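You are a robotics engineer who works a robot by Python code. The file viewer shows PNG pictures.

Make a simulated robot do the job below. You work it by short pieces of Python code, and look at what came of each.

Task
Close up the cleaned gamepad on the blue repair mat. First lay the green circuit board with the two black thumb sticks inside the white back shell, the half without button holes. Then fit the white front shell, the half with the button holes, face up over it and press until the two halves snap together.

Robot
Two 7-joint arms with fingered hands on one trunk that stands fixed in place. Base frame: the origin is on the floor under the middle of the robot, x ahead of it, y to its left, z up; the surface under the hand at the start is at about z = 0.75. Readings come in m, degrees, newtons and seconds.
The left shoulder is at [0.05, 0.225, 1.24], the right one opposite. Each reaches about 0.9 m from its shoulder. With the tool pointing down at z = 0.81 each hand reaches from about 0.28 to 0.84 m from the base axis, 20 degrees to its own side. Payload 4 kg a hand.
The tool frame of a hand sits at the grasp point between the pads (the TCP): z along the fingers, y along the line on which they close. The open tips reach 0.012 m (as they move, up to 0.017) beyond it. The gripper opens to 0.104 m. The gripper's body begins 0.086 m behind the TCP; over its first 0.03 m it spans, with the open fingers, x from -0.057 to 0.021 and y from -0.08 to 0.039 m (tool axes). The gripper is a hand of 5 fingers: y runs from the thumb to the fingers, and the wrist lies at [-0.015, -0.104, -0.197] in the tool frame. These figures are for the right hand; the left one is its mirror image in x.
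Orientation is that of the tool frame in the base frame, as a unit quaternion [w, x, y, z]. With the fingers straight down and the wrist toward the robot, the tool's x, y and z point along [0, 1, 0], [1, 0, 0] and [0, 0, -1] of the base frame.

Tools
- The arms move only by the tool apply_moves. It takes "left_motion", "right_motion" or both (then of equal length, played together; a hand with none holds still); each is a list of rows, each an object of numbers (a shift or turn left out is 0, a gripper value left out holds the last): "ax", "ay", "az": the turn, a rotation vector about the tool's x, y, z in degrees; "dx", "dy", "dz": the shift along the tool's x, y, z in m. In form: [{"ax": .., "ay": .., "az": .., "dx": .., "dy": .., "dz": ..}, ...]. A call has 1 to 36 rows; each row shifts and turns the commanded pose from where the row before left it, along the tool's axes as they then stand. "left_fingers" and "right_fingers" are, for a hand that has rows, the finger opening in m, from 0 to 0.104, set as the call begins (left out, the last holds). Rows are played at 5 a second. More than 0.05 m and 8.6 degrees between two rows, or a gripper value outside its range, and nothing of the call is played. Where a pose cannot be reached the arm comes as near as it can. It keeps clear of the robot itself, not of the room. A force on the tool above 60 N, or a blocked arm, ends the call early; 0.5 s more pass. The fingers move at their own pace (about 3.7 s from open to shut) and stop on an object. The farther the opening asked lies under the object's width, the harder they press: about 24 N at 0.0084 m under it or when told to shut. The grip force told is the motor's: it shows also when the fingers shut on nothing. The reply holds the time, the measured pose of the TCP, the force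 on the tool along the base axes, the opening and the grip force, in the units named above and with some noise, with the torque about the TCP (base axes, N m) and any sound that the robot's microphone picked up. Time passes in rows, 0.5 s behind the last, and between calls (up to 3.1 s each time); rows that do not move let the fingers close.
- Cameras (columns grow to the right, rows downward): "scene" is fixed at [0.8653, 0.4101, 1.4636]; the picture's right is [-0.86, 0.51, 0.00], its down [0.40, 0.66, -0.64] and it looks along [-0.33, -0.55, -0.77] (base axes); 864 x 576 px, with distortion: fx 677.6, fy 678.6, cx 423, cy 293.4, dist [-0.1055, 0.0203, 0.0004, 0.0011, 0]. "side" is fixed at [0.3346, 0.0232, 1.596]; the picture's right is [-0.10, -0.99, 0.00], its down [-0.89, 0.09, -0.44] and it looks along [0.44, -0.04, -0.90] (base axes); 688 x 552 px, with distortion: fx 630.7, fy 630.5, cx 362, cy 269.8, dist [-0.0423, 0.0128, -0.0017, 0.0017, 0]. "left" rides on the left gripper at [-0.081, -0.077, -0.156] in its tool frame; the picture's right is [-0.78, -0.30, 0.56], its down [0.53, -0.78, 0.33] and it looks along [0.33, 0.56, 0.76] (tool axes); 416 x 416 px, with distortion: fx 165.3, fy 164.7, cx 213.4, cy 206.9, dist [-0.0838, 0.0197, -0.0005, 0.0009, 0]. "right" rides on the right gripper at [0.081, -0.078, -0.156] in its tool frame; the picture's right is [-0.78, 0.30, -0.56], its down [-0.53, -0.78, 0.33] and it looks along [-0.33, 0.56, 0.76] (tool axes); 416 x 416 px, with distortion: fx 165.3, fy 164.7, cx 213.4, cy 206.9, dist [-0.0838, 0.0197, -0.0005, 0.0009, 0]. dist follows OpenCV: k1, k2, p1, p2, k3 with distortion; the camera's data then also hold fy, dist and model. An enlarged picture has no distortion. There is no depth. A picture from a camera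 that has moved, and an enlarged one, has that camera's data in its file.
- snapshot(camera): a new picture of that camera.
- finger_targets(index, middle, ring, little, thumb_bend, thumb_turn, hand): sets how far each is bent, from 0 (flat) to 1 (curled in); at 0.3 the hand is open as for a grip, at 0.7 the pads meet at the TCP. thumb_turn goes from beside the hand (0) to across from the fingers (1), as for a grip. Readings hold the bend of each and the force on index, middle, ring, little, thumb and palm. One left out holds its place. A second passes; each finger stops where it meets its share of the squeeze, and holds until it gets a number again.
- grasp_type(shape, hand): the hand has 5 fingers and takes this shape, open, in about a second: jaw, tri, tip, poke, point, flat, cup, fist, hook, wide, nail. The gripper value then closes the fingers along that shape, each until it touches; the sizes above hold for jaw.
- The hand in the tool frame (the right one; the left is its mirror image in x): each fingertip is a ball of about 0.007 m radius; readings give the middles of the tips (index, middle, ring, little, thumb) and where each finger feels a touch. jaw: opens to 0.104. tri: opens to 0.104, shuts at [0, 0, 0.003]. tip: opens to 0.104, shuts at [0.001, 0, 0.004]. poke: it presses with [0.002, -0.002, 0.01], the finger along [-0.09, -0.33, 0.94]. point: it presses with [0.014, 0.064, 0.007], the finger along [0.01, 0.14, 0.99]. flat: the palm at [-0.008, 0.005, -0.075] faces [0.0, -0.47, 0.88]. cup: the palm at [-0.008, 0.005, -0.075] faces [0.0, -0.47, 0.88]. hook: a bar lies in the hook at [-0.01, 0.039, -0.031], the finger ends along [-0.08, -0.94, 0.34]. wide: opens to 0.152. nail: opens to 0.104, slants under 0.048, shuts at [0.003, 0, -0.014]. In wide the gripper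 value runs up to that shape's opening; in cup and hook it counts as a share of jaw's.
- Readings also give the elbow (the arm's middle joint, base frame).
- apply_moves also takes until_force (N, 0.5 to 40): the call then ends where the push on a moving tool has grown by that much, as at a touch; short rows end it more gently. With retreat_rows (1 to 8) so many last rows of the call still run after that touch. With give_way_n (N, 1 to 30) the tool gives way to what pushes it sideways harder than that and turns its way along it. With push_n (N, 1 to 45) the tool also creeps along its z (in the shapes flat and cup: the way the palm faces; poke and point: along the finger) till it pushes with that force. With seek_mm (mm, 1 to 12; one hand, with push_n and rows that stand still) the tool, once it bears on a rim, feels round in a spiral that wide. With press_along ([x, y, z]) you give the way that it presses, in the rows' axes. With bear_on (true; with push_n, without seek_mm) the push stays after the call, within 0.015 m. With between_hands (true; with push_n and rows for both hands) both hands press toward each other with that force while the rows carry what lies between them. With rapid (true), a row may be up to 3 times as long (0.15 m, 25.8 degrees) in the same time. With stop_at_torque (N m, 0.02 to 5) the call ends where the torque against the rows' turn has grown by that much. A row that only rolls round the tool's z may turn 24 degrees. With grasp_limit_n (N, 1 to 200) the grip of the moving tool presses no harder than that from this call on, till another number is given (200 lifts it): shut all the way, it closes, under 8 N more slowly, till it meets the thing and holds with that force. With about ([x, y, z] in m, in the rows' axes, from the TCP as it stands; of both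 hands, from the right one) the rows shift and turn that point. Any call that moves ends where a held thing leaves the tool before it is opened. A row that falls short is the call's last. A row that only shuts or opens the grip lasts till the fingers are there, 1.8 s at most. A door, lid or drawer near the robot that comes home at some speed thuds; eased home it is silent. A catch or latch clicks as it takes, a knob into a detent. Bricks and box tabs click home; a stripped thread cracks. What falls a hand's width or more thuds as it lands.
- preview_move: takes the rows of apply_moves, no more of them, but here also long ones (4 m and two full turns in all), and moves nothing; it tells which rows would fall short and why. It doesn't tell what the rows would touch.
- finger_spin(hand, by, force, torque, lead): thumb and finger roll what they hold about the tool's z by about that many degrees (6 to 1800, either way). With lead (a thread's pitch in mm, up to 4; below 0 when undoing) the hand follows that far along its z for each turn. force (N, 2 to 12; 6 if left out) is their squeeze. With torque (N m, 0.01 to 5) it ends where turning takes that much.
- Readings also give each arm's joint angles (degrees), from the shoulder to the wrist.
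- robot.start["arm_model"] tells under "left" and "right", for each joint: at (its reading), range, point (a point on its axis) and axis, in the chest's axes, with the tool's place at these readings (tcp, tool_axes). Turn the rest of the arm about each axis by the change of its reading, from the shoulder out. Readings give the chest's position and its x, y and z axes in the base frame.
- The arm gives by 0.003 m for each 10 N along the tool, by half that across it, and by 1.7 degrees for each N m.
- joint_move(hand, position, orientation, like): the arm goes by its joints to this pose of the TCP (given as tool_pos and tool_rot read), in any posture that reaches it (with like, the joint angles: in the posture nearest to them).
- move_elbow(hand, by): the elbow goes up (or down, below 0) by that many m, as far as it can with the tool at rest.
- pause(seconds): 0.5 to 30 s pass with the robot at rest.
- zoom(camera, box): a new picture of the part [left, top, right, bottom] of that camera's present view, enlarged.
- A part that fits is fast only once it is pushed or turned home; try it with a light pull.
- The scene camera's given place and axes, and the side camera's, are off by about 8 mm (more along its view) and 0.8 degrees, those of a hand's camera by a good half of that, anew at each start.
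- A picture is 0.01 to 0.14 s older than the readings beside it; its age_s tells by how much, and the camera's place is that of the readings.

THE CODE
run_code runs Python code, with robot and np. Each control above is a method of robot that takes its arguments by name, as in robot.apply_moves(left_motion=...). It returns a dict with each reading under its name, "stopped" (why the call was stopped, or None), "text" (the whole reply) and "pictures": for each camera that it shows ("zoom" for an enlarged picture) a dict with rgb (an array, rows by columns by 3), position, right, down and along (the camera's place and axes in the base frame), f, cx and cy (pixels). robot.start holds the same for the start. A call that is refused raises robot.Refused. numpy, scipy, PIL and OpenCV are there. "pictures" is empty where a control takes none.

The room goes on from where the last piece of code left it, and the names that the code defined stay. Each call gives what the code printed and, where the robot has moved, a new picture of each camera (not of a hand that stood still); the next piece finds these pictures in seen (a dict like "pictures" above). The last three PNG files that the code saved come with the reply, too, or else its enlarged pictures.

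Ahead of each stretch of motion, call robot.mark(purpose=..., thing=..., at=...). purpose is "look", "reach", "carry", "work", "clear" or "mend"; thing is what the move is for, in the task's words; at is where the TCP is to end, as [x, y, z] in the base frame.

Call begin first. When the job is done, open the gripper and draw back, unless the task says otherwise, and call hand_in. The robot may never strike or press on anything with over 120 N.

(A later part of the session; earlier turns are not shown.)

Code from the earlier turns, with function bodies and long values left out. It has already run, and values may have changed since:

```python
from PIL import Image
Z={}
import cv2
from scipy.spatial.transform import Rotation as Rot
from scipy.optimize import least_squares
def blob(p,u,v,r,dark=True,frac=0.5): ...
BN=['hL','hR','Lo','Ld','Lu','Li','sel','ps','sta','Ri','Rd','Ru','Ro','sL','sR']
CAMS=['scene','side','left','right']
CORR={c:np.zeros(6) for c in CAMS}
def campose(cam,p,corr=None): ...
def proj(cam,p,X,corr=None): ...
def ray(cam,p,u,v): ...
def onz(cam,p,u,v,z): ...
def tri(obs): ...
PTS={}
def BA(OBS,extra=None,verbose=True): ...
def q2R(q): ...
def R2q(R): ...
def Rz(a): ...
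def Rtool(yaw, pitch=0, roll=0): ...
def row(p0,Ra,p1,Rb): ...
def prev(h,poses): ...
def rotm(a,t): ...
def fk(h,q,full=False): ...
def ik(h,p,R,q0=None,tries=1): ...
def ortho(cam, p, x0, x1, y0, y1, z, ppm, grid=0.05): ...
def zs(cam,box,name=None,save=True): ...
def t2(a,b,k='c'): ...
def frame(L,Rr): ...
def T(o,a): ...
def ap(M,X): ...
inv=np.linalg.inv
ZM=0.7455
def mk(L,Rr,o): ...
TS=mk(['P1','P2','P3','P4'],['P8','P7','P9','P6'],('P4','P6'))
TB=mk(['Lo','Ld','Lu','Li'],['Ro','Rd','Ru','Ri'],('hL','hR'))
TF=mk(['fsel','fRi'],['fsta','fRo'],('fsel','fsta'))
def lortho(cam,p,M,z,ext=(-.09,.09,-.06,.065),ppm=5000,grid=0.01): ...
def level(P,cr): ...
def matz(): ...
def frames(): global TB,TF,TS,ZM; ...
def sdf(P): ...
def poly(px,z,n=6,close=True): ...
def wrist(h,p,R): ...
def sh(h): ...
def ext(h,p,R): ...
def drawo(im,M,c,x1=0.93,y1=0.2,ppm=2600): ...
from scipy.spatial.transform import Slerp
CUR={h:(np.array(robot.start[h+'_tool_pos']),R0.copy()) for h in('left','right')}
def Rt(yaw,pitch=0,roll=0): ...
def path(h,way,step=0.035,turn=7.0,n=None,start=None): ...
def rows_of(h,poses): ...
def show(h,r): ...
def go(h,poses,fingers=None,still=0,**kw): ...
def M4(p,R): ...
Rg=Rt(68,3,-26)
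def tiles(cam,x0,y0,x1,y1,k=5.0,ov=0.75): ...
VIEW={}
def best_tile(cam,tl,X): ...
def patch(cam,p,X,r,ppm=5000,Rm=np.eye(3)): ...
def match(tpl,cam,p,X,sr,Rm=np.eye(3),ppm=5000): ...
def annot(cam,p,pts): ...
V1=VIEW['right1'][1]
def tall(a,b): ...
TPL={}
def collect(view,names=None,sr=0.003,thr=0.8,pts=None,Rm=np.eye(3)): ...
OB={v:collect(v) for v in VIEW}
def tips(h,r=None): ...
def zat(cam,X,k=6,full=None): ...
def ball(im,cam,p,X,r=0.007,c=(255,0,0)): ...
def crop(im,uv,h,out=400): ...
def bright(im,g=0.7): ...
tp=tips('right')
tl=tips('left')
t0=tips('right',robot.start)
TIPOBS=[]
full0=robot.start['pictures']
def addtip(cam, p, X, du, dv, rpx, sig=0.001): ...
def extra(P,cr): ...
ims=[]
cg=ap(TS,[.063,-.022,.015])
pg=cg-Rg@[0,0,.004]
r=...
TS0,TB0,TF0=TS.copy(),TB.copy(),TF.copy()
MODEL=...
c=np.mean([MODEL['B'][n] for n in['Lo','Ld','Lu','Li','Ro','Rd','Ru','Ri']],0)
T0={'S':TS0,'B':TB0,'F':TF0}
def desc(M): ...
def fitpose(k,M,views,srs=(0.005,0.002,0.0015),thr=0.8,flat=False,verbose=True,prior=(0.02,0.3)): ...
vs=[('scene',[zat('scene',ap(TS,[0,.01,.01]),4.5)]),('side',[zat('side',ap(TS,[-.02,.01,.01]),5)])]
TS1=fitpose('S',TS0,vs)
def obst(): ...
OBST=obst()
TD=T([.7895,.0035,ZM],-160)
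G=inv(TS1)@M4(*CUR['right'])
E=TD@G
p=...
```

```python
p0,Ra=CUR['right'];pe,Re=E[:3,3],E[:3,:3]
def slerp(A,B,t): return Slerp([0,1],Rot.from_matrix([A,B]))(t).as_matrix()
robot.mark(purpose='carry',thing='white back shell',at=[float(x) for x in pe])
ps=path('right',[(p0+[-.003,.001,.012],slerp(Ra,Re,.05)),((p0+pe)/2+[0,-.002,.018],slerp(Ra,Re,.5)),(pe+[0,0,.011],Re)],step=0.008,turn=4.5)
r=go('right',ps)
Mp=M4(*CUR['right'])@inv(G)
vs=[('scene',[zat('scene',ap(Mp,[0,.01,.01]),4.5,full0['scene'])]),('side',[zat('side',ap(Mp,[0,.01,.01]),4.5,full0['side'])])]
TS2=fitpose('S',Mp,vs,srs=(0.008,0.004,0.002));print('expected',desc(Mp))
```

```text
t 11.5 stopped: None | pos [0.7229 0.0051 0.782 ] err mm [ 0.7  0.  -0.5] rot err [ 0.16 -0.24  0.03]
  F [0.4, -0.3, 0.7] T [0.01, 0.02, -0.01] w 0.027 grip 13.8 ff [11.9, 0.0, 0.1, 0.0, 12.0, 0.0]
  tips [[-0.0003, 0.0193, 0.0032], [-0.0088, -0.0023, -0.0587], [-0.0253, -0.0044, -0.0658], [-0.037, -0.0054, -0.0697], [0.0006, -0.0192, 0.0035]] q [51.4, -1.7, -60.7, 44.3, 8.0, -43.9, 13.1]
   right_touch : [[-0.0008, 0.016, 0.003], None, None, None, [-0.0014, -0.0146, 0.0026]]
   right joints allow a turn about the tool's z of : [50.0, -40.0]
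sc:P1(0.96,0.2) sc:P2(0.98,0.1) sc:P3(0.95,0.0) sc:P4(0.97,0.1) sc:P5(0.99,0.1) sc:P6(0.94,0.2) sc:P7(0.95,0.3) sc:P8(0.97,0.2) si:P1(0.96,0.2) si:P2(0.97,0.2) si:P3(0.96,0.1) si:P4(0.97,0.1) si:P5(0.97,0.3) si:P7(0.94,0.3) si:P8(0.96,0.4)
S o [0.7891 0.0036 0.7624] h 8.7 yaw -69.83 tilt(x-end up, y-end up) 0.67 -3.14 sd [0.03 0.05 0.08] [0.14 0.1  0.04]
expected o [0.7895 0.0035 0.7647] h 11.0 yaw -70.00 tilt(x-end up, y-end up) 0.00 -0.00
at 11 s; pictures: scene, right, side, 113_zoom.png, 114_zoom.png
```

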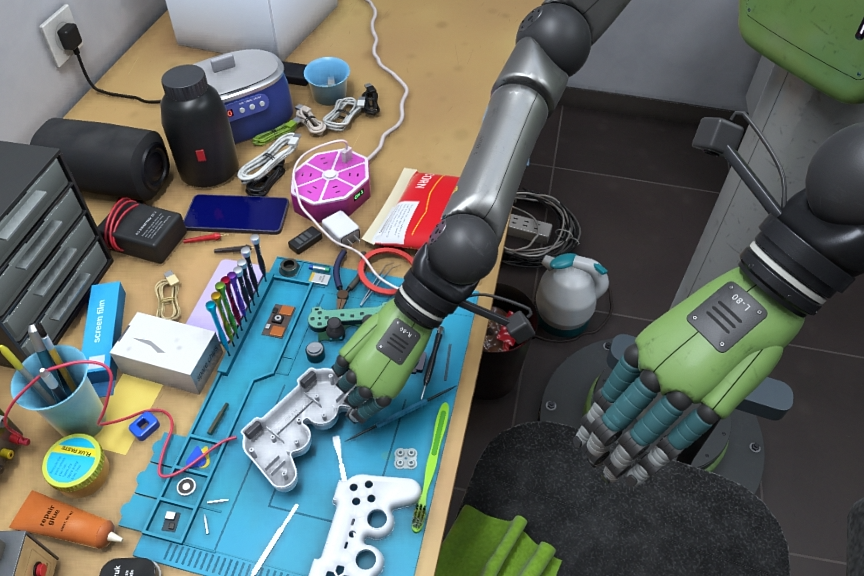

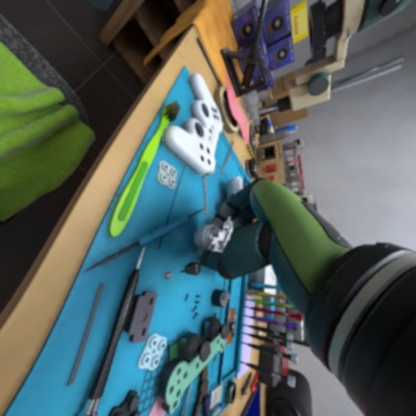

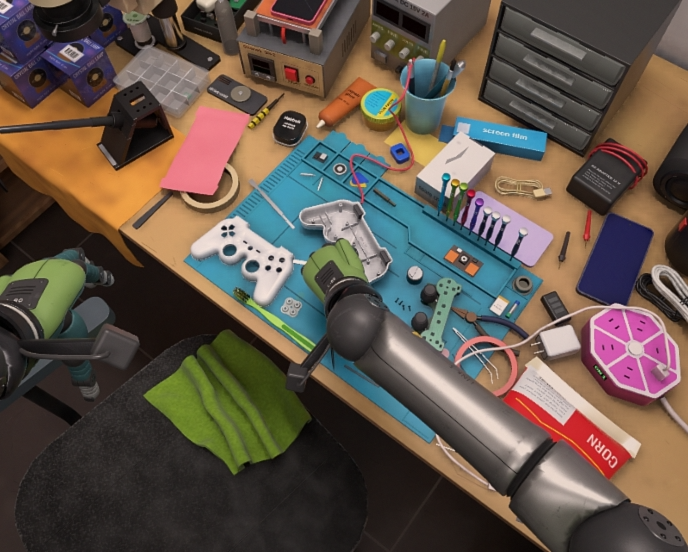

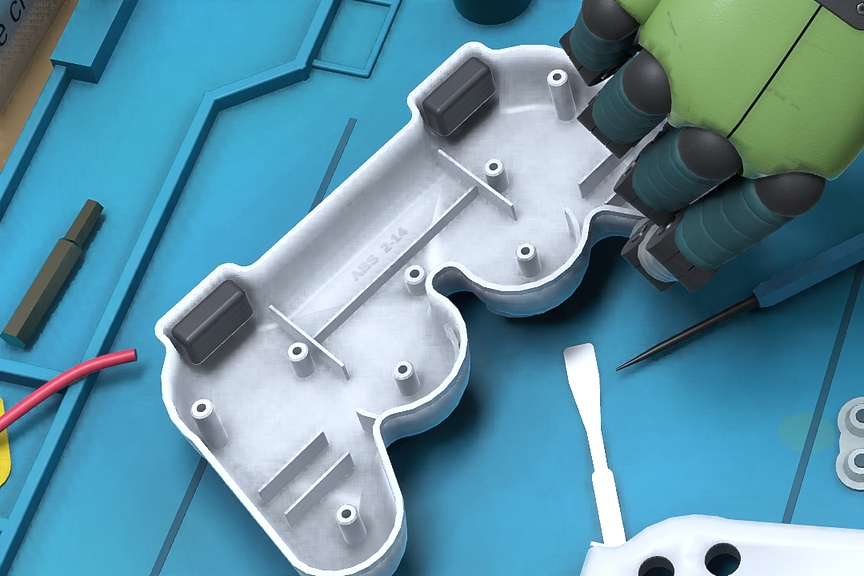

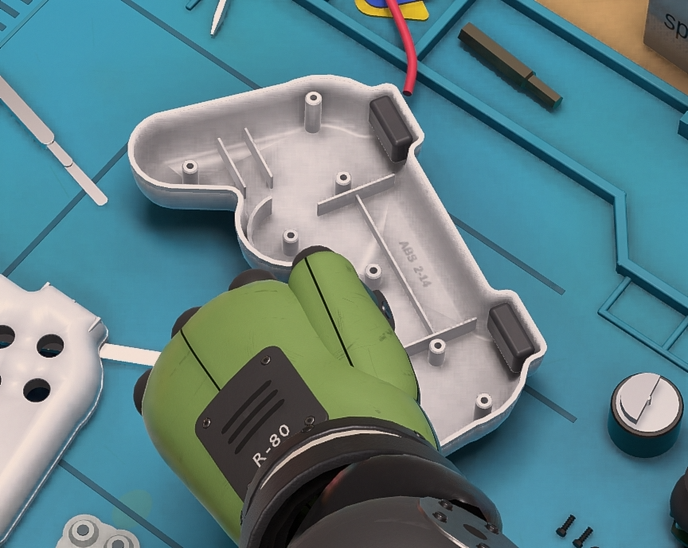

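```python
fullR=seen['right']
p=zat('right',ap(TB0,[.01,-.02,.02]),5);Z['r_sticks']=p;Image.fromarray(cv2.resize(bright(p['rgb'],.6),None,fx=2,fy=2,interpolation=cv2.INTER_CUBIC)).save('a.png')
r=go('right',path('right',[(pe+[0,0,.0003],Re)],n=4),until_force=3)
robot.mark(purpose='clear',thing='white back shell',at=[float(x) for x in pe+[0,0,.04]])
r=go('right',[],fingers=0.040,still=1)
vs=[('scene',[zat('scene',ap(TD,[0,.0,.01]),4.5,full0['scene'])]),('side',[zat('side',ap(TD,[0,.01,.01]),4.5,full0['side'])])]
TS3=fitpose('S',TD,vs)
```

```text
t 12.6 stopped: None | pos [0.7227 0.0051 0.7704] err mm [ 0.5  0.  -1.4] rot err [ 0.09 -0.08  0.09]
  F [-0.5, 0.0, -1.3] T [-0.05, 0.05, -0.02] w 0.027 grip 14.1 ff [11.8, 0.0, 0.0, 0.1, 12.0, 0.0]
  tips [[-0.0003, 0.0193, 0.0032], [-0.0088, -0.0023, -0.0587], [-0.0253, -0.0044, -0.0658], [-0.037, -0.0054, -0.0697], [0.0009, -0.0202, 0.003]] q [53.1, -1.7, -66.4, 41.5, 10.5, -41.5, 16.7]
   right_touch : [[-0.0006, 0.0154, 0.0032], None, None, None, [-0.0016, -0.0139, 0.0024]]
   right joints allow a turn about the tool's z of : [40.0, -30.0]
t 14.1 stopped: None | pos [0.7225 0.0055 0.7705] err mm [ 0.3  0.4 -1.3] rot err [ 0.09 -0.08  0.09]
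  F [0.7, -0.8, -0.5] T [0.03, 0.02, 0.0] w 0.0409 grip 0.2 ff [0.0, 0.0, 0.1, 0.0, 0.0, 0.0]
  tips [[0.0, 0.0274, 0.0038], [-0.0091, -0.0041, -0.0479], [-0.0251, -0.0069, -0.0566], [-0.0371, -0.0081, -0.0641], [0.0001, -0.0288, 0.0029]] q [53.0, -1.7, -66.4, 41.5, 10.5, -41.5, 16.7]
   left_mean force : [-0.16, 0.05, 0.28]
   right_mean force : [-0.1, 0.0, 0.2]
   right joints allow a turn about the tool's z of : [40.0, -30.0]
sc:P1(0.96,0.1) sc:P2(0.98,0.0) sc:P3(0.97,0.0) sc:P4(0.96,0.1) sc:P5(0.99,0.1) sc:P6(0.95,0.1) sc:P7(0.96,0.2) si:P1(0.97,0.1) si:P2(0.98,0.1) si:P3(0.98,0.1) si:P4(0.97,0.0) si:P5(0.97,0.2) si:P7(0.95,0.1) si:P8(0.97,0.1)
S o [0.7903 0.0032 0.7537] h -0.0 yaw -69.76 tilt(x-end up, y-end up) 0.02 0.12 sd [0.03 0.05 0.08] [0.15 0.11 0.04]
at 14 s; pictures: scene, right, side, a.png
```

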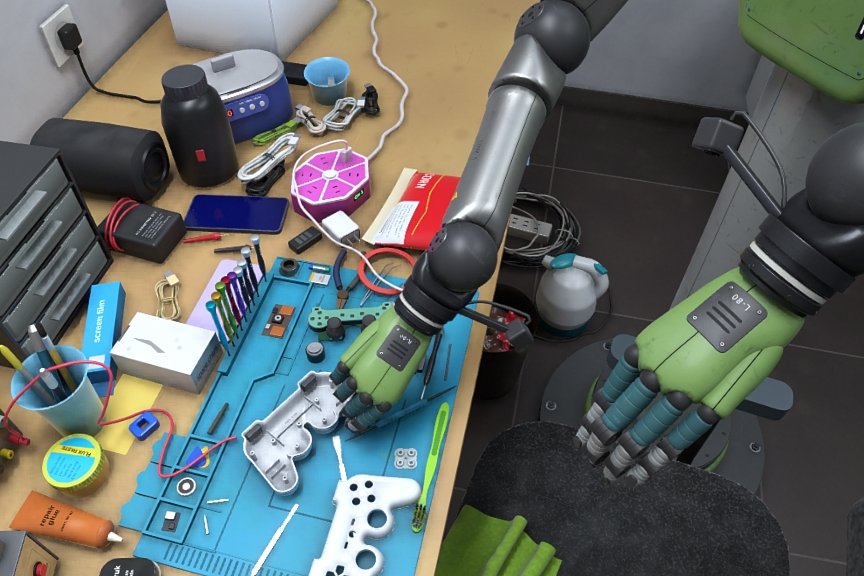

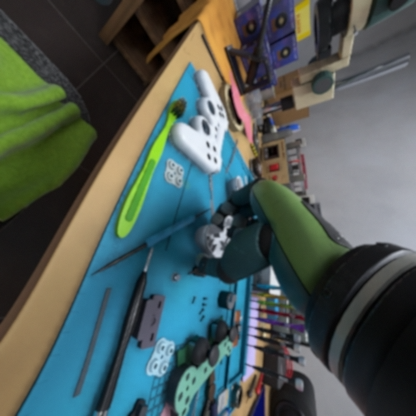

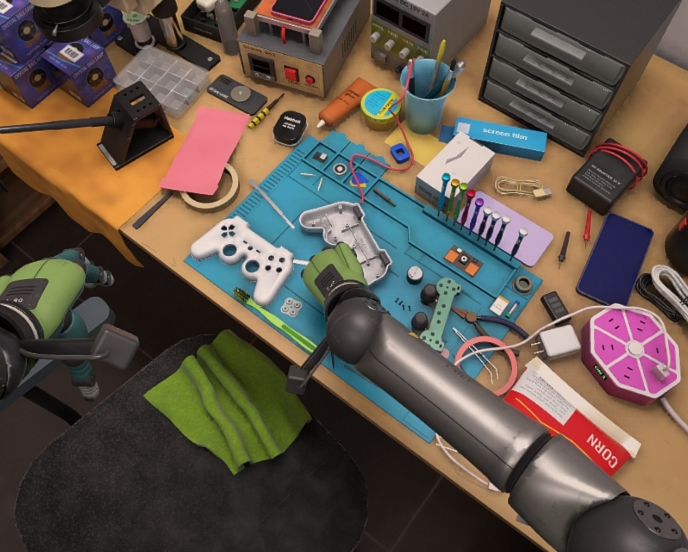

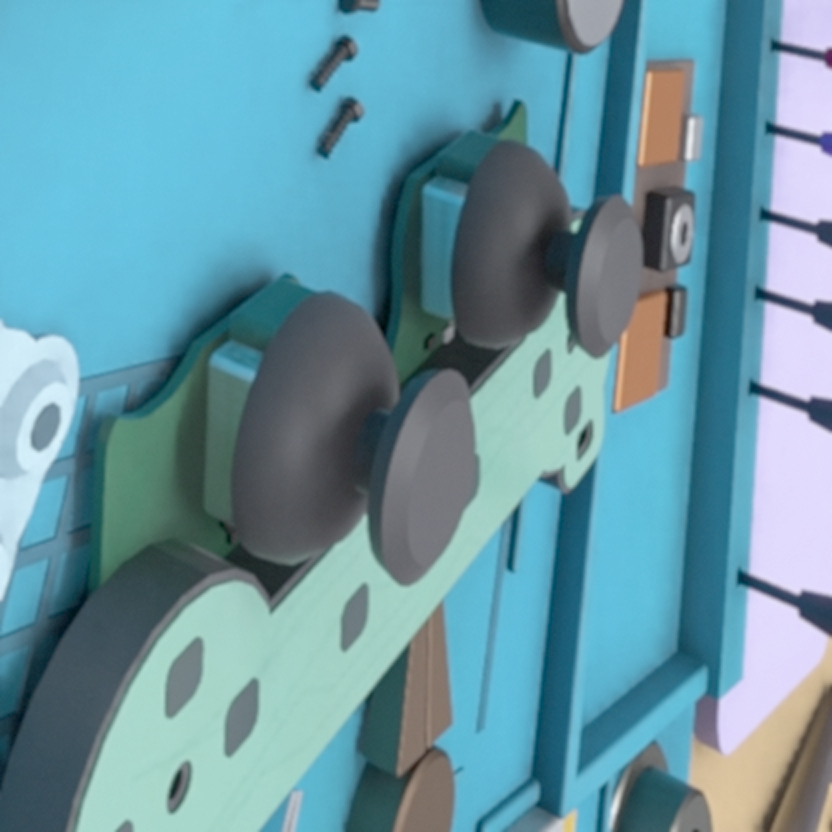

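```python
def circ(im,cam,p,M,c,r,col=(255,0,0),n=40):
    th=np.linspace(0,2*np.pi,n,endpoint=False)
    for u,v in proj(cam,p,ap(M,np.stack([c[0]+r*np.cos(th),c[1]+r*np.sin(th),c[2]+0*th],1))):
        if 0<=u<im.shape[1]-1 and 0<=v<im.shape[0]-1: im[int(round(v)),int(round(u))]=col
print(ap(inv(TB0),t2((299,125),(314,282),'b'))*1000,ap(inv(TB0),t2((245,291),(524,267),'b'))*1000)
ims=[]
for cam,p in(('right',Z['r_sticks']),('scene',Z['scene_b']),('side',Z['side_b'])):
    im=bright(p['rgb'],.6)
    for sx in(-.0226,.0226):
        circ(im,cam,p,TB0,(sx,-.0224,.033),.0072);circ(im,cam,p,TB0,(sx,-.0224,.0312),.0093,(255,255,0));circ(im,cam,p,TB0,(sx,-.0224,.015),.012,(0,255,0))
    ims.append(crop(im,proj(cam,p,ap(TB0,[.0226,-.0224,.022])),90,420))
Image.fromarray(np.hstack(ims)).save('a.png')
Rb_place=Rt(-8,4,20);dy=-69.76-(-114.99);Rb=Rz(-dy)@Rb_place
cb=ap(TB0,[.0226,-.0224,.0295]);pb=cb-Rb@[0,0,.0035]
pp=ap(TS3,[.0226,0,.0295+.0065])-Rb_place@[0,0,.0035]
print(pb,pp,ext('right',pb,Rb),ext('right',pp,Rb_place))
p0,Ra=CUR['right']
ps=path('right',[(p0+[-.002,-.001,.03],Ra),((p0+pb)/2+[0,0,.065],slerp(Ra,Rb,.5)),(pb+[0,0,.03],Rb)],step=0.012,turn=7.5)
ps2=path('right',[(pb+[0,0,.045],Rb),(pp+[0,0,.04],Rb_place),(pp,Rb_place)],start=(pb,Rb),n=10)
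print(len(ps),prev('right',ps+[(pb,Rb)]+ps2)['text'])
```

```text
[-22.7408 -22.2202  32.6019] [ 22.1542 -22.1021  32.4715]
[ 0.6599 -0.0949  0.7865] [ 0.7686 -0.0057  0.793 ] 0.5786614561883116 0.6703826764956897
20 every row is in reach
right fingertips at the last pose, as now bent (base frame): [[0.796, -0.008, 0.791], [0.758, -0.029, 0.835], [0.753, -0.047, 0.838], [0.75, -0.06, 0.84], [0.741, -0.001, 0.788]]
at 14 s; pictures: scene, side, a.png
```

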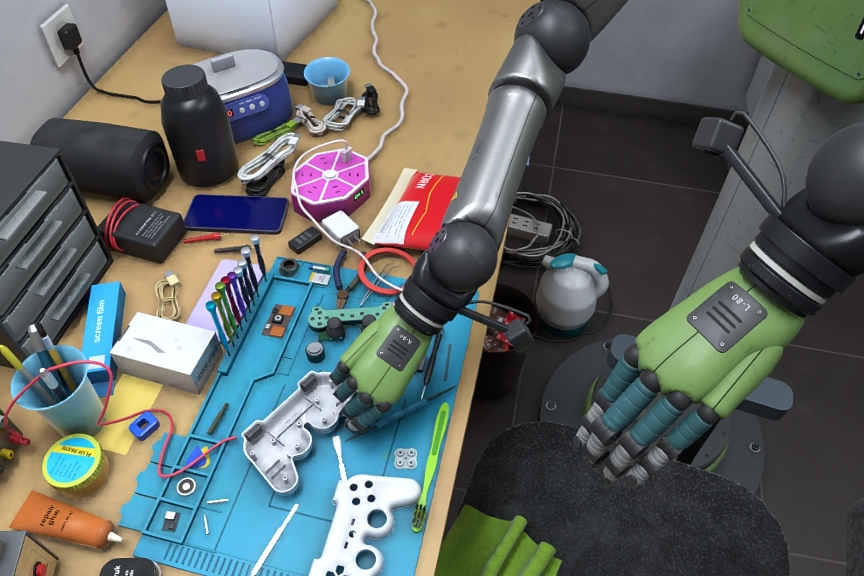

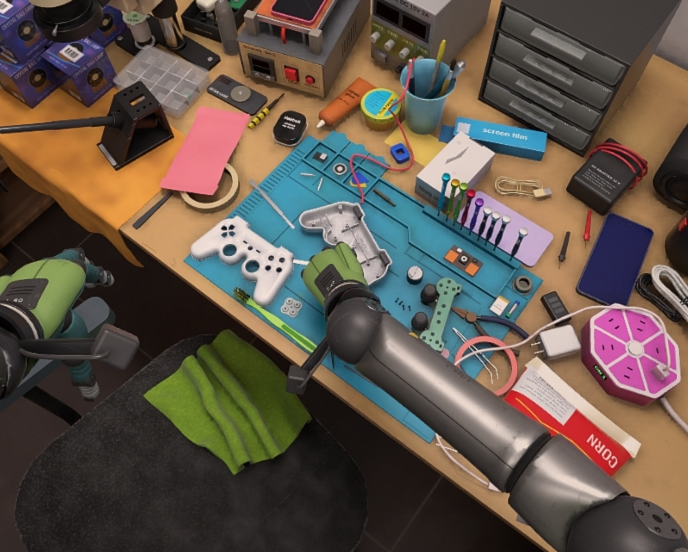

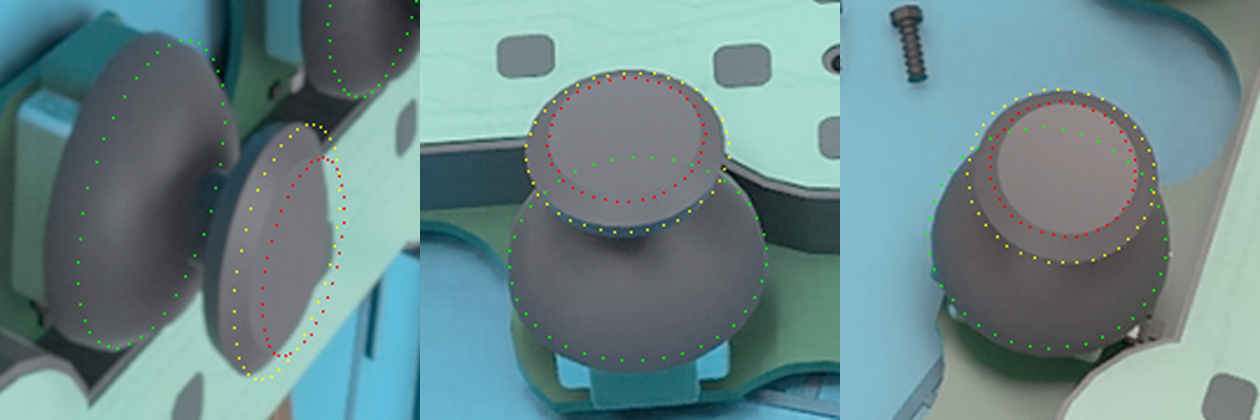

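```python
fullR=robot.snapshot(camera='right')['pictures']['right']
VIEW['right2']=('right',[zat('right',X,4.5,fullR) for X in(PTS['Ri'],PTS['Li'],PTS['sil2'],PTS['lend1'],PTS['sil1'])])
STAT=[n for n in TPL if n[0]!='P' and n!='lend2']
OB['right2']=collect('right2',STAT,sr=0.006,thr=0.85)
s=BA(sum(OB.values(),[]),extra,verbose=False)
for c in CAMS: print(c,CORR[c][:3]*1000,np.degrees(CORR[c][3:]))
for v in OB: print(v,np.sqrt(np.mean([np.sum((proj(o[0],o[1],PTS[o[2]])-o[3:5])**2) for o in OB[v]])).round(2),end='; ')
print([((proj(c,p,X)-uv)/sg).round(1) for c,p,X,uv,sg in TIPOBS])
frames();print(matz())
```

```text
right2 16 Lu 0.96 0.8; Li 0.96 0.7; sta 0.98 0.8; Ri 0.99 0.8; Rd 0.99 0.8; Ru 0.98 0.8; Ro 0.99 0.9; fRi 0.92 1.5; fRo 0.96 1.5; fRu 0.92 1.5; fRd 0.96 1.6; fsta 0.95 1.9; sil1 0.97 1.1; sil2 0.96 0.8; lend1 0.91 1.3; lend3 0.93 1.1
scene [-9.6991 -9.9045  0.4366] [ 0.4278 -0.3913 -0.5142]
side [-2.2704 -0.9153  8.2994] [0.4465 0.3917 0.0348]
left [ 0.259  -2.6198 -2.9197] [0.0294 0.4142 0.1171]
right [ 1.8275 -2.2944 -2.8324] [-0.3383  0.0839  0.0448]
side0 0.15; scene0 0.15; right0 0.28; left0 0.1; right1 0.6; right2 1.08; [array([-0. ,  0.2]), array([ 1., -1.]), array([0.5, 0.3]), array([ 0.4, -1.8]), array([ 0.9, -1.3]), array([-1.2,  0.8])]
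[ 0.808  -0.0064  0.7525] -38.10480549364199
[ 0.6753 -0.1231  0.7525] -115.06765356508058
[0.806  0.1361 0.7525] -42.94189579166585
[[ 0.6859 -0.1892  0.7529]
 [ 0.6802 -0.1883  0.7524]
 [ 0.7426 -0.0774  0.7524]
 [ 0.67    0.0142  0.7524]]
at 14 s; pictures: 127_zoom.png, 128_zoom.png, 129_zoom.png
```

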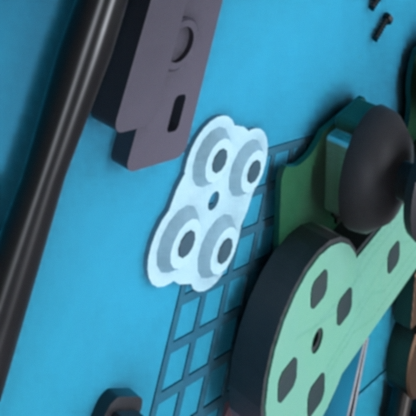

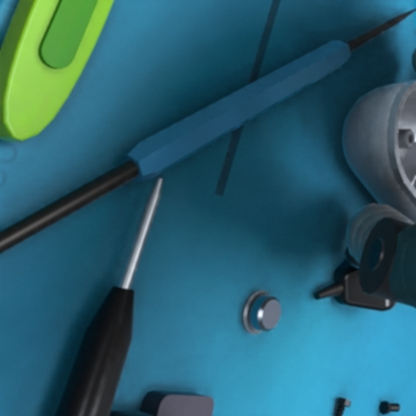

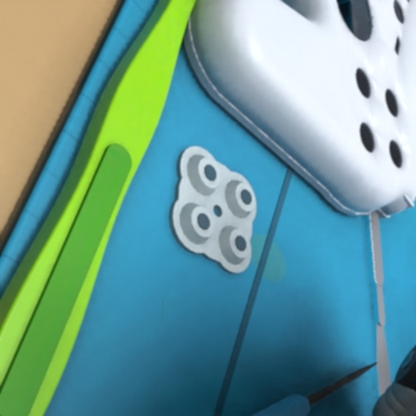

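```python
DV={}
def BA2(OB):
    obs=[(v,)+o for v in OB for o in OB[v]]
    names=sorted({o[3] for o in obs});names=[n for n in names if sum(o[3]==n for o in obs)>=2];idx={n:i for i,n in enumerate(names)}
    hv=[v for v in OB if VIEW[v][0] in('left','right')]
    groups={}
    for o in obs:
        if o[3] in idx: groups.setdefault(id(o[2]),[]).append(o)
    Gs=[(g[0][0],g[0][1],g[0][2],[idx[o[3]] for o in g],np.array([o[4:6] for o in g]),np.array([o[6] for o in g])) for g in groups.values()]
    sig={c:np.array([.005,.005,.008,.008,.008,.008])*(1 if c in('scene','side') else .55) for c in CAMS}
    nv=24+6*len(hv);sv=np.array([.0007]*3+[.002]*3)
    def f(x):
        cr={c:x[6*i:6*i+6] for i,c in enumerate(CAMS)};dv={v:x[24+6*i:30+6*i] for i,v in enumerate(hv)};X=x[nv:].reshape(-1,3)
        r=[((proj(c,p,X[ii],cr[c]+dv.get(v,0))-uv)/s[:,None]).ravel() for v,c,p,ii,uv,s in Gs]
        r+=[cr[c]/sig[c] for c in CAMS]+[dv[v]/sv for v in hv]+[extra({n:X[i] for n,i in idx.items()},cr)]
        return np.concatenate(r)
    x0=np.concatenate([CORR[c] for c in CAMS]+[DV.get(v,np.zeros(6)) for v in hv]+[PTS[n] for n in names])
    s=least_squares(f,x0,loss='soft_l1',f_scale=2,x_scale=1e-3)
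    for i,c in enumerate(CAMS): CORR[c]=s.x[6*i:6*i+6].copy();print(c,CORR[c][:3]*1000,np.degrees(CORR[c][3:]))
    for n,i in idx.items(): PTS[n]=s.x[nv+3*i:nv+3*i+3].copy()
    for i,v in enumerate(hv): DV[v]=s.x[24+6*i:30+6*i].copy();print(v,DV[v][:3]*1000,np.degrees(DV[v][3:]))
    for v in OB: print(v,np.sqrt(np.mean([np.sum((proj(o[0],o[1],PTS[o[2]],CORR[o[0]]+DV.get(v,0))-o[3:5])**2) for o in OB[v]])).round(2),end='; ')
    print()
BA2(OB)
def remodel():
    global TS0,TB0,TF0,MODEL,T0
    frames();TS0,TB0,TF0=TS.copy(),TB.copy(),TF.copy()
    c=np.mean([PTS[n] for n in['Lo','Ld','Lu','Li','Ro','Rd','Ru','Ri']],0);TB0[:2,3]=c[:2]
    MODEL={'S':{n:ap(inv(TS0),PTS[n]) for n in['P%d'%i for i in range(1,10)]},'B':{n:ap(inv(TB0),PTS[n]) for n in BN[2:13]},'F':{n:ap(inv(TF0),PTS[n]) for n in['fRi','fRo','fRu','fRd','fsel','fsta']}}
    T0={'S':TS0,'B':TB0,'F':TF0}
remodel();print(matz());print(desc(TB0))
TS3=fitpose('S',TS3,vs)
cb=ap(TB0,[.0225,-.0223,.0295]);pb=cb-Rb@[0,0,.0035];print(pb)
robot.mark(purpose='reach',thing='green circuit board',at=[float(x) for x in pb])
ps=path('right',[(p0+[-.002,-.001,.03],Ra),((p0+pb)/2+[0,0,.06],slerp(Ra,Rb,.5)),(pb+[0,0,.022],Rb)],step=0.012,turn=7.5)
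r=go('right',ps,fingers=0.032)
```

```text
scene [-9.3388 -9.2343 -2.9334] [ 0.5181 -0.3726 -0.5838]
side [-1.0414 -0.6869  5.157 ] [ 0.4743  0.272  -0.0268]
left [-1.24   -2.1519 -5.0549] [-0.0465  0.3137  0.0583]
right [ 2.4076 -2.3847 -3.9121] [-0.201   0.088  -0.0131]
right0 [-0.0717  0.4724  0.2147] [ 0.0131 -0.0259  0.0196]
left0 [-0.0785 -0.1304 -0.1113] [-0.0096  0.0567  0.012 ]
right1 [ 0.344  -0.4866  0.1598] [-0.1035  0.0031  0.09  ]
right2 [-0.3331 -0.0186 -0.4559] [ 0.031   0.0211 -0.115 ]
side0 0.09; scene0 0.1; right0 0.12; left0 0.08; right1 0.19; right2 0.45; 
[ 0.808  -0.0056  0.7536] -38.026122055744416
[ 0.6753 -0.1231  0.7536] -115.00481264249893
[0.8059 0.1373 0.7536] -42.88558570558346
[[ 0.6857 -0.1888  0.7542]
 [ 0.68   -0.188   0.7536]
 [ 0.7425 -0.0768  0.7534]
 [ 0.6696  0.0149  0.7533]]
o [ 0.6724 -0.124   0.7536] h 0.0 yaw -115.00 tilt(x-end up, y-end up) 0.00 0.00
sc:P1(0.96,0.1) sc:P2(0.98,0.0) sc:P3(0.97,0.0) sc:P4(0.96,0.1) sc:P5(0.99,0.0) sc:P6(0.96,0.1) sc:P7(0.96,0.2) si:P1(0.97,0.1) si:P2(0.98,0.1) si:P3(0.98,0.0) si:P4(0.97,0.1) si:P5(0.97,0.2) si:P7(0.95,0.1) si:P8(0.97,0.1)
S o [0.7908 0.0037 0.7536] h -0.0 yaw -69.76 tilt(x-end up, y-end up) -0.04 0.04 sd [0.03 0.05 0.08] [0.15 0.11 0.04]
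[ 0.6603 -0.0948  0.7864]
t 18.6 stopped: None | pos [ 0.6607 -0.0944  0.8078] err mm [ 0.4  0.4 -0.6] rot err [-0.17 -0.24 -0.06]
  F [-0.2, 0.9, 0.6] T [0.02, 0.01, 0.03] w 0.0312 grip 0.1 ff [0.0, 0.0, 0.0, 0.0, 0.0, 0.1]
  tips [[-0.0002, 0.0227, 0.003], [-0.009, -0.0034, -0.0469], [-0.0243, -0.0065, -0.0544], [-0.0352, -0.0079, -0.0622], [0.0008, -0.0242, 0.0033]] q [32.7, 3.6, -38.4, 73.3, -19.1, -79.0, 96.2]
   right joints allow a turn about the tool's z of : [100.0, -100.0]
at 19 s; pictures: scene, right, side
```

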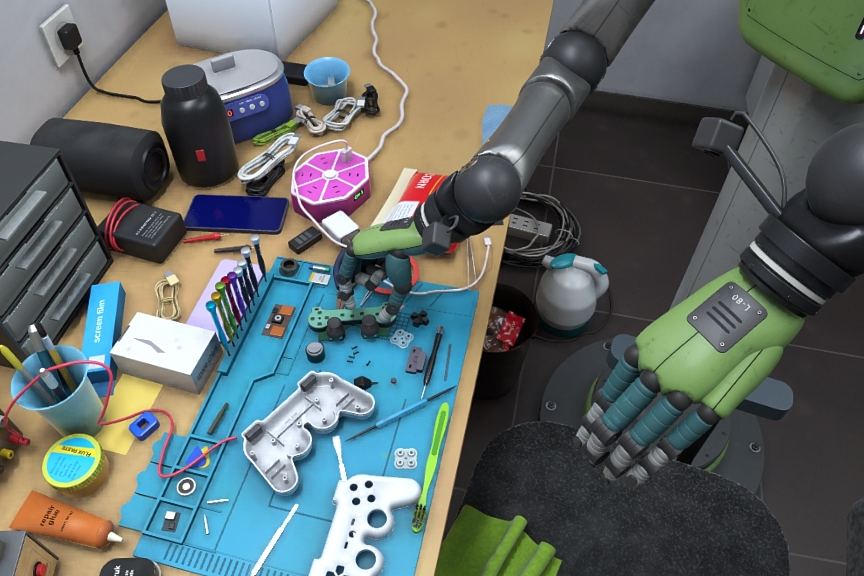

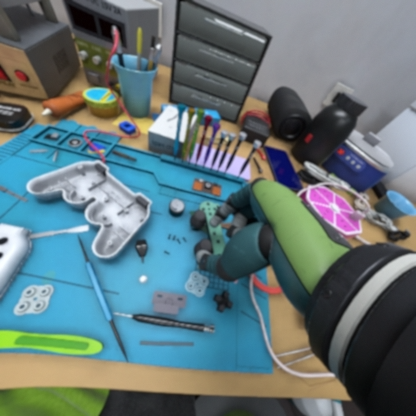

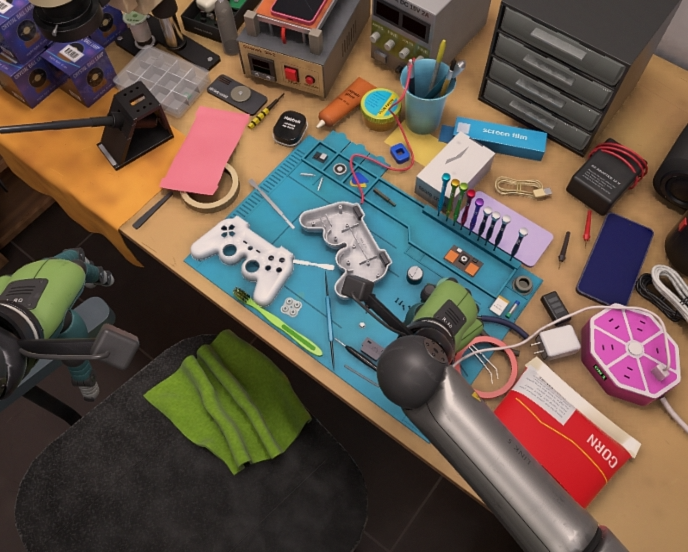

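```python
fullR=seen['right']
VIEW['right3']=('right',[zat('right',X,4.5,fullR) for X in(PTS['Li'],PTS['sil2'],PTS['lend1'],PTS['sil1'],PTS['fRu'])])
OB['right3']=collect('right3',STAT,sr=0.005,thr=0.88)
BA2(OB);remodel();print(desc(TB0))
tp=tips('right');ims=[]
for cam,h in(('scene',200),('right',200)):
    p=zat(cam,(tp[0]+tp[4])/2-[0,0,.008],6 if cam=='scene' else 4.5);im=bright(p['rgb'],.6)
    for Y in tp[[0,4]]: ball(im,cam,p,Y)
    circ(im,cam,p,TB0,(.0225,-.0223,.0312),.0093,(255,255,0))
    ims.append(crop(im,proj(cam,p,(tp[0]+tp[4])/2-[0,0,.008]),h,620))
Image.fromarray(np.hstack(ims)).save('a.png')
vsS=[('scene',[zat('scene',ap(TD,[0,.005,.01]),4.3,full0['scene'])]),('side',[zat('side',ap(TD,[0,.01,.01]),4.8,full0['side'])])]
TS3=fitpose('S',TS3,vsS)
Image.fromarray(vsS[0][1][0]['rgb']).save('b.png')
```

```text
right3 8 Lo 0.98 1.3; Li 0.98 1.3; sta 0.93 1.3; sil1 0.98 1.2; sil2 0.94 1.0; lend1 0.99 1.2; cam 0.94 1.4; cap 0.96 1.1
scene [-9.4949 -9.4881 -3.2414] [ 0.5054 -0.3794 -0.6   ]
side [-0.7298 -1.0867  4.9545] [ 0.4701  0.2509 -0.0343]
left [-1.3499 -2.4504 -5.2364] [-0.0562  0.299   0.0552]
right [ 2.7718 -2.2421 -3.824 ] [-0.1812  0.0836  0.0105]
right0 [-0.1095  0.1837  0.2073] [ 0.0123 -0.0371 -0.0048]
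left0 [-0.0851 -0.1458 -0.1143] [-0.0115  0.0546  0.0114]
right1 [ 0.3249 -0.4833  0.1389] [-0.1013  0.0036  0.0743]
right2 [-0.3728 -0.1662 -0.4772] [ 0.0355  0.0218 -0.133 ]
right3 [0.3483 0.4774 0.0455] [-0.0052  0.0306  0.0528]
side0 0.1; scene0 0.11; right0 0.12; left0 0.09; right1 0.19; right2 0.42; right3 0.21; 
[ 0.8082 -0.0055  0.7538] -38.012422789007786
[ 0.6753 -0.1231  0.7538] -114.98776103206914
[0.8062 0.1374 0.7538] -42.86872046293701
o [ 0.6727 -0.124   0.7538] h 0.0 yaw -114.99 tilt(x-end up, y-end up) 0.00 0.00
sc:P1(0.96,0.1) sc:P2(0.98,0.1) sc:P3(0.96,0.1) sc:P4(0.97,0.0) sc:P5(0.98,0.0) sc:P6(0.96,0.1) sc:P7(0.97,0.1) sc:P8(0.96,0.1) sc:P9(0.95,0.1) si:P1(0.98,0.1) si:P2(0.98,0.0) si:P3(0.97,0.1) si:P4(0.98,0.1) si:P5(0.98,0.1) si:P6(0.97,0.1) si:P7(0.96,0.1) si:P8(0.98,0.1)
S o [0.7911 0.0038 0.7538] h 0.0 yaw -69.80 tilt(x-end up, y-end up) -0.02 -0.01 sd [0.03 0.04 0.06] [0.13 0.09 0.04]
at 19 s; pictures: a.png, b.png
```

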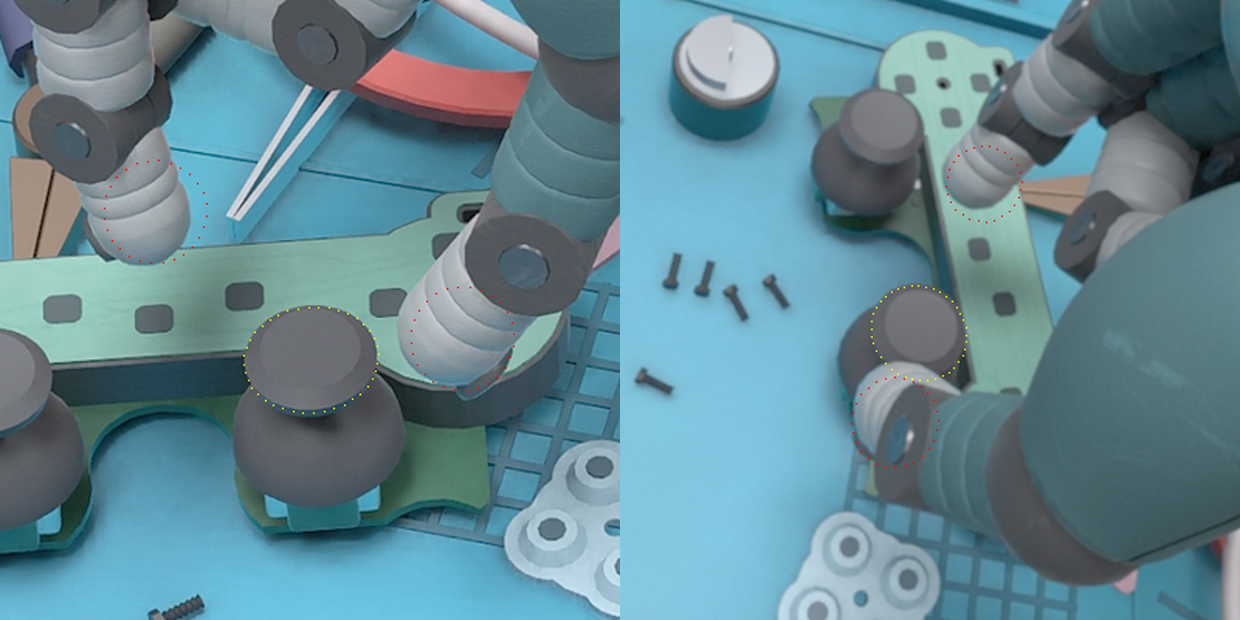

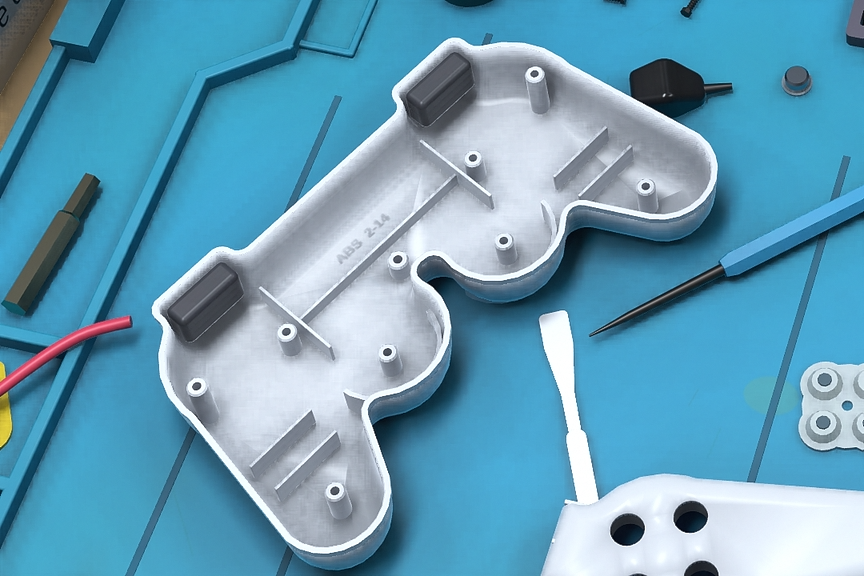

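```python
cb=ap(TB0,[.0225,-.0223,.030]);pb=cb-Rb@[0,0,.0035]+np.array([-.0008,0,0]);print(pb)
r=go('right',path('right',[(pb,Rb)],n=5),until_force=4)
if not r['stopped']:
    r=go('right',[],fingers=0.0,still=3,grasp_limit_n=14)
    vs=[('scene',[zat('scene',ap(TB0,[0,-.01,.02]),6,full0['scene'])]),('right',[zat('right',PTS['ps'],4.5,robot.snapshot(camera='right')['pictures']['right'])]),('left',[zat('left',PTS['Li'],5,full0['left'])])]
    TB1=fitpose('B',TB0,[vs[0],vs[2]],srs=(.003,.002),thr=0.88);print('was',desc(TB0))
    Image.fromarray(bright(vs[0][1][0]['rgb'],.6)).save('a.png')
```

```text
[ 0.6598 -0.0948  0.7871]
t 20.1 stopped: None | pos [ 0.6603 -0.0953  0.787 ] err mm [ 0.5 -0.5 -0.1] rot err [-0.29 -0.16 -0.19]
  F [-0.7, -0.4, -0.7] T [0.0, 0.02, -0.01] w 0.0312 grip 0.1 ff [0.0, 0.0, 0.0, 0.0, 0.0, 0.0]
  tips [[-0.0002, 0.0227, 0.003], [-0.009, -0.0034, -0.0469], [-0.0243, -0.0065, -0.0544], [-0.0352, -0.0079, -0.0622], [0.0008, -0.0242, 0.0033]] q [32.0, 3.3, -38.6, 70.6, -20.0, -76.3, 97.7]
   right joints allow a turn about the tool's z of : [90.0, -190.0]
t 22.0 stopped: None | pos [ 0.66   -0.0956  0.7868] err mm [ 0.2 -0.8 -0.3] rot err [-0.19 -0.13 -0.17]
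  F [1.2, 0.0, -0.1] T [-0.02, -0.06, -0.02] w 0.0135 grip 14.4 ff [12.7, 0.0, 0.0, 0.0, 12.7, 0.0]
  tips [[0.0006, 0.0113, 0.0043], [-0.0075, -0.0035, -0.0543], [-0.0236, -0.0073, -0.0634], [-0.0356, -0.008, -0.0684], [0.0002, -0.0148, 0.003]] q [31.9, 3.3, -38.6, 70.7, -20.0, -76.3, 97.7]
   left_mean force : [0.03, 0.11, 0.08]
   right_mean force : [0.01, 0.12, -0.15]
   right_touch : [[0.0002, 0.0071, 0.0031], None, None, None, [0.001, -0.0107, 0.003]]
   right joints allow a turn about the tool's z of : [90.0, -190.0]
sc:Lo(0.93,0.1) sc:Ld(0.93,0.0) sc:sel(0.95,0.1) le:Li(0.96,1.6)
B o [ 0.6707 -0.1235  0.7548] h 1.0 yaw -118.11 tilt(x-end up, y-end up) 0.10 -0.27 sd [0.17 0.6  0.73] [0.75 0.62 0.46]
was o [ 0.6727 -0.124   0.7538] h 0.0 yaw -114.99 tilt(x-end up, y-end up) 0.00 0.00
at 22 s; pictures: scene, right, side, a.png
```

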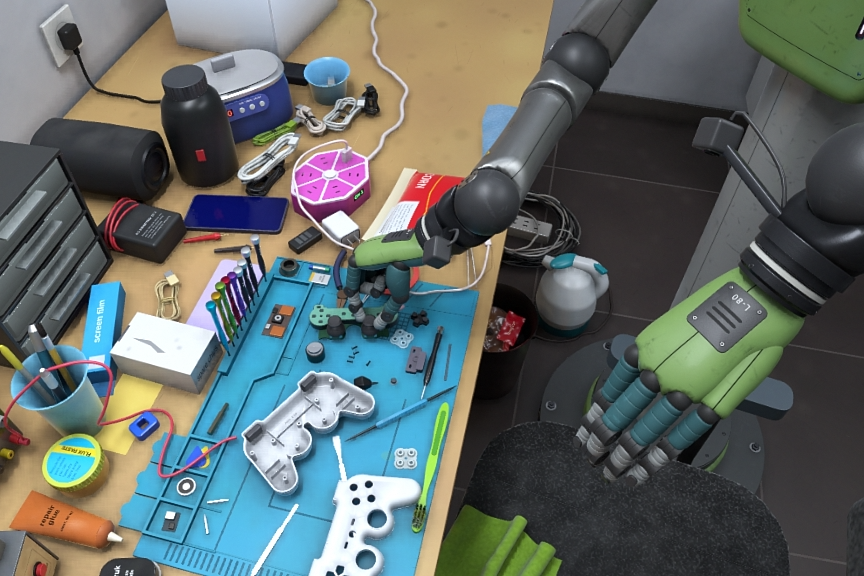

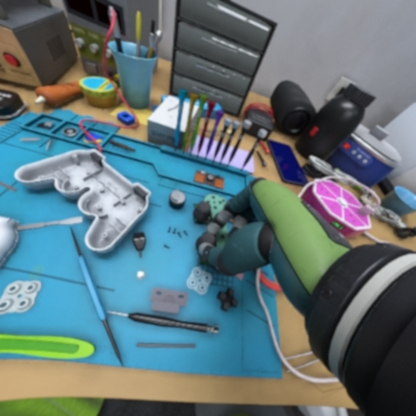

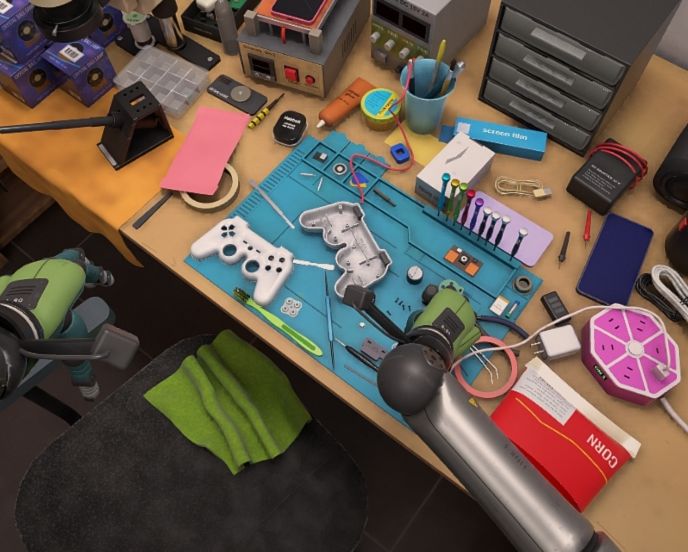

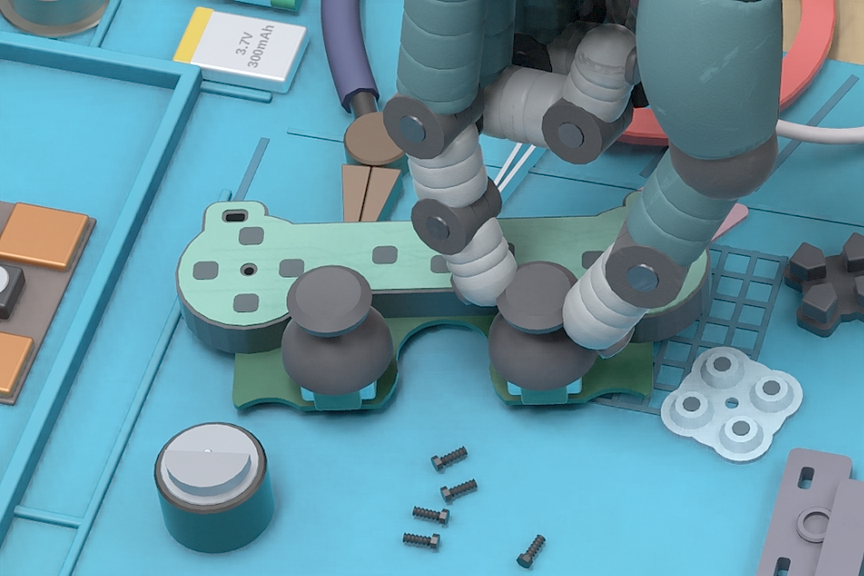

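```python
TB1=fitpose('B',TB1,[vs[0],vs[2]],srs=(.004,.002),thr=0.85)
G=inv(TB1)@M4(*CUR['right'])
def Tr(x=0,y=0,z=0,a=0): return T([x,y,z],a)
TBgoal=TS3@Tr(0,.0223,.0065)
E=TBgoal@G;pe,Re=E[:3,3],E[:3,:3];print(pe,ext('right',pe,Re))
p0,Ra=CUR['right']
robot.mark(purpose='carry',thing='green circuit board',at=[float(x) for x in pe])
ps=path('right',[(p0+[.002,.002,.036],Ra),((p0+pe)/2+[0,0,.045],slerp(Ra,Re,.55)),(pe+[0,0,.024],Re)],step=0.014,turn=6)
r=go('right',ps)
Mp=M4(*CUR['right'])@inv(G)
def look(M,c=(0,0,.015),k=6,cams=('scene','side')):
    return [(cam,[zat(cam,ap(M,c),k if cam in('scene','side') else 4.5,full0[cam] if cam in('scene','side') else robot.snapshot(camera=cam)['pictures'][cam])]) for cam in cams]
vs=look(Mp,cams=('scene','side','left'),k=5)
TB2=fitpose('B',Mp,vs[:2],srs=(.0045,.003,.002),thr=0.88);print('expected',desc(Mp))
```

```text
sc:Lo(0.99,0.0) sc:Ld(0.99,0.0) sc:Lu(0.99,0.0) sc:sel(0.99,0.1) le:Li(0.99,1.5)
B o [ 0.6707 -0.1236  0.7547] h 0.9 yaw -118.18 tilt(x-end up, y-end up) 0.10 -0.18 sd [0.16 0.53 0.67] [0.44 0.42 0.28]
[ 0.77   -0.0061  0.7926] 0.6731224080893593
t 23.5 stopped: stopped in row 6 (right hand): the held thing left the tool; the commanded pose is now the measured one | pos [ 0.6662 -0.0888  0.8266] err mm [-103.8  -82.7   10. ] rot err [  0.05   0.05 -42.49]
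  F [0.2, -0.8, -0.6] T [0.03, -0.01, 0.0] w 0.004 grip 0.1 ff [0.0, 0.0, 0.1, 0.0, 0.0, 0.0]
  tips [[0.0006, 0.0074, 0.0035], [-0.0083, -0.0035, -0.0492], [-0.0252, -0.0072, -0.058], [-0.036, -0.0078, -0.0639], [-0.0002, -0.0107, 0.0035]] q [34.1, 5.3, -38.8, 75.8, -14.9, -77.6, 90.5]
   right joints allow a turn about the tool's z of : [100.0, -90.0]
   stopped in row 6 (right hand) : the held thing left the tool; the commanded pose is now the measured one

B o [ 0.68   -0.1163  0.7943] h 40.5 yaw -112.29 tilt(x-end up, y-end up) 0.03 -0.06 sd [20. 20. 20.] [17.19 17.19 17.19]
expected o [ 0.68   -0.1163  0.7943] h 40.5 yaw -112.29 tilt(x-end up, y-end up) 0.03 -0.06
at 23 s; pictures: scene, right, side, 149_zoom.png, 150_zoom.png, 152_zoom.png
```

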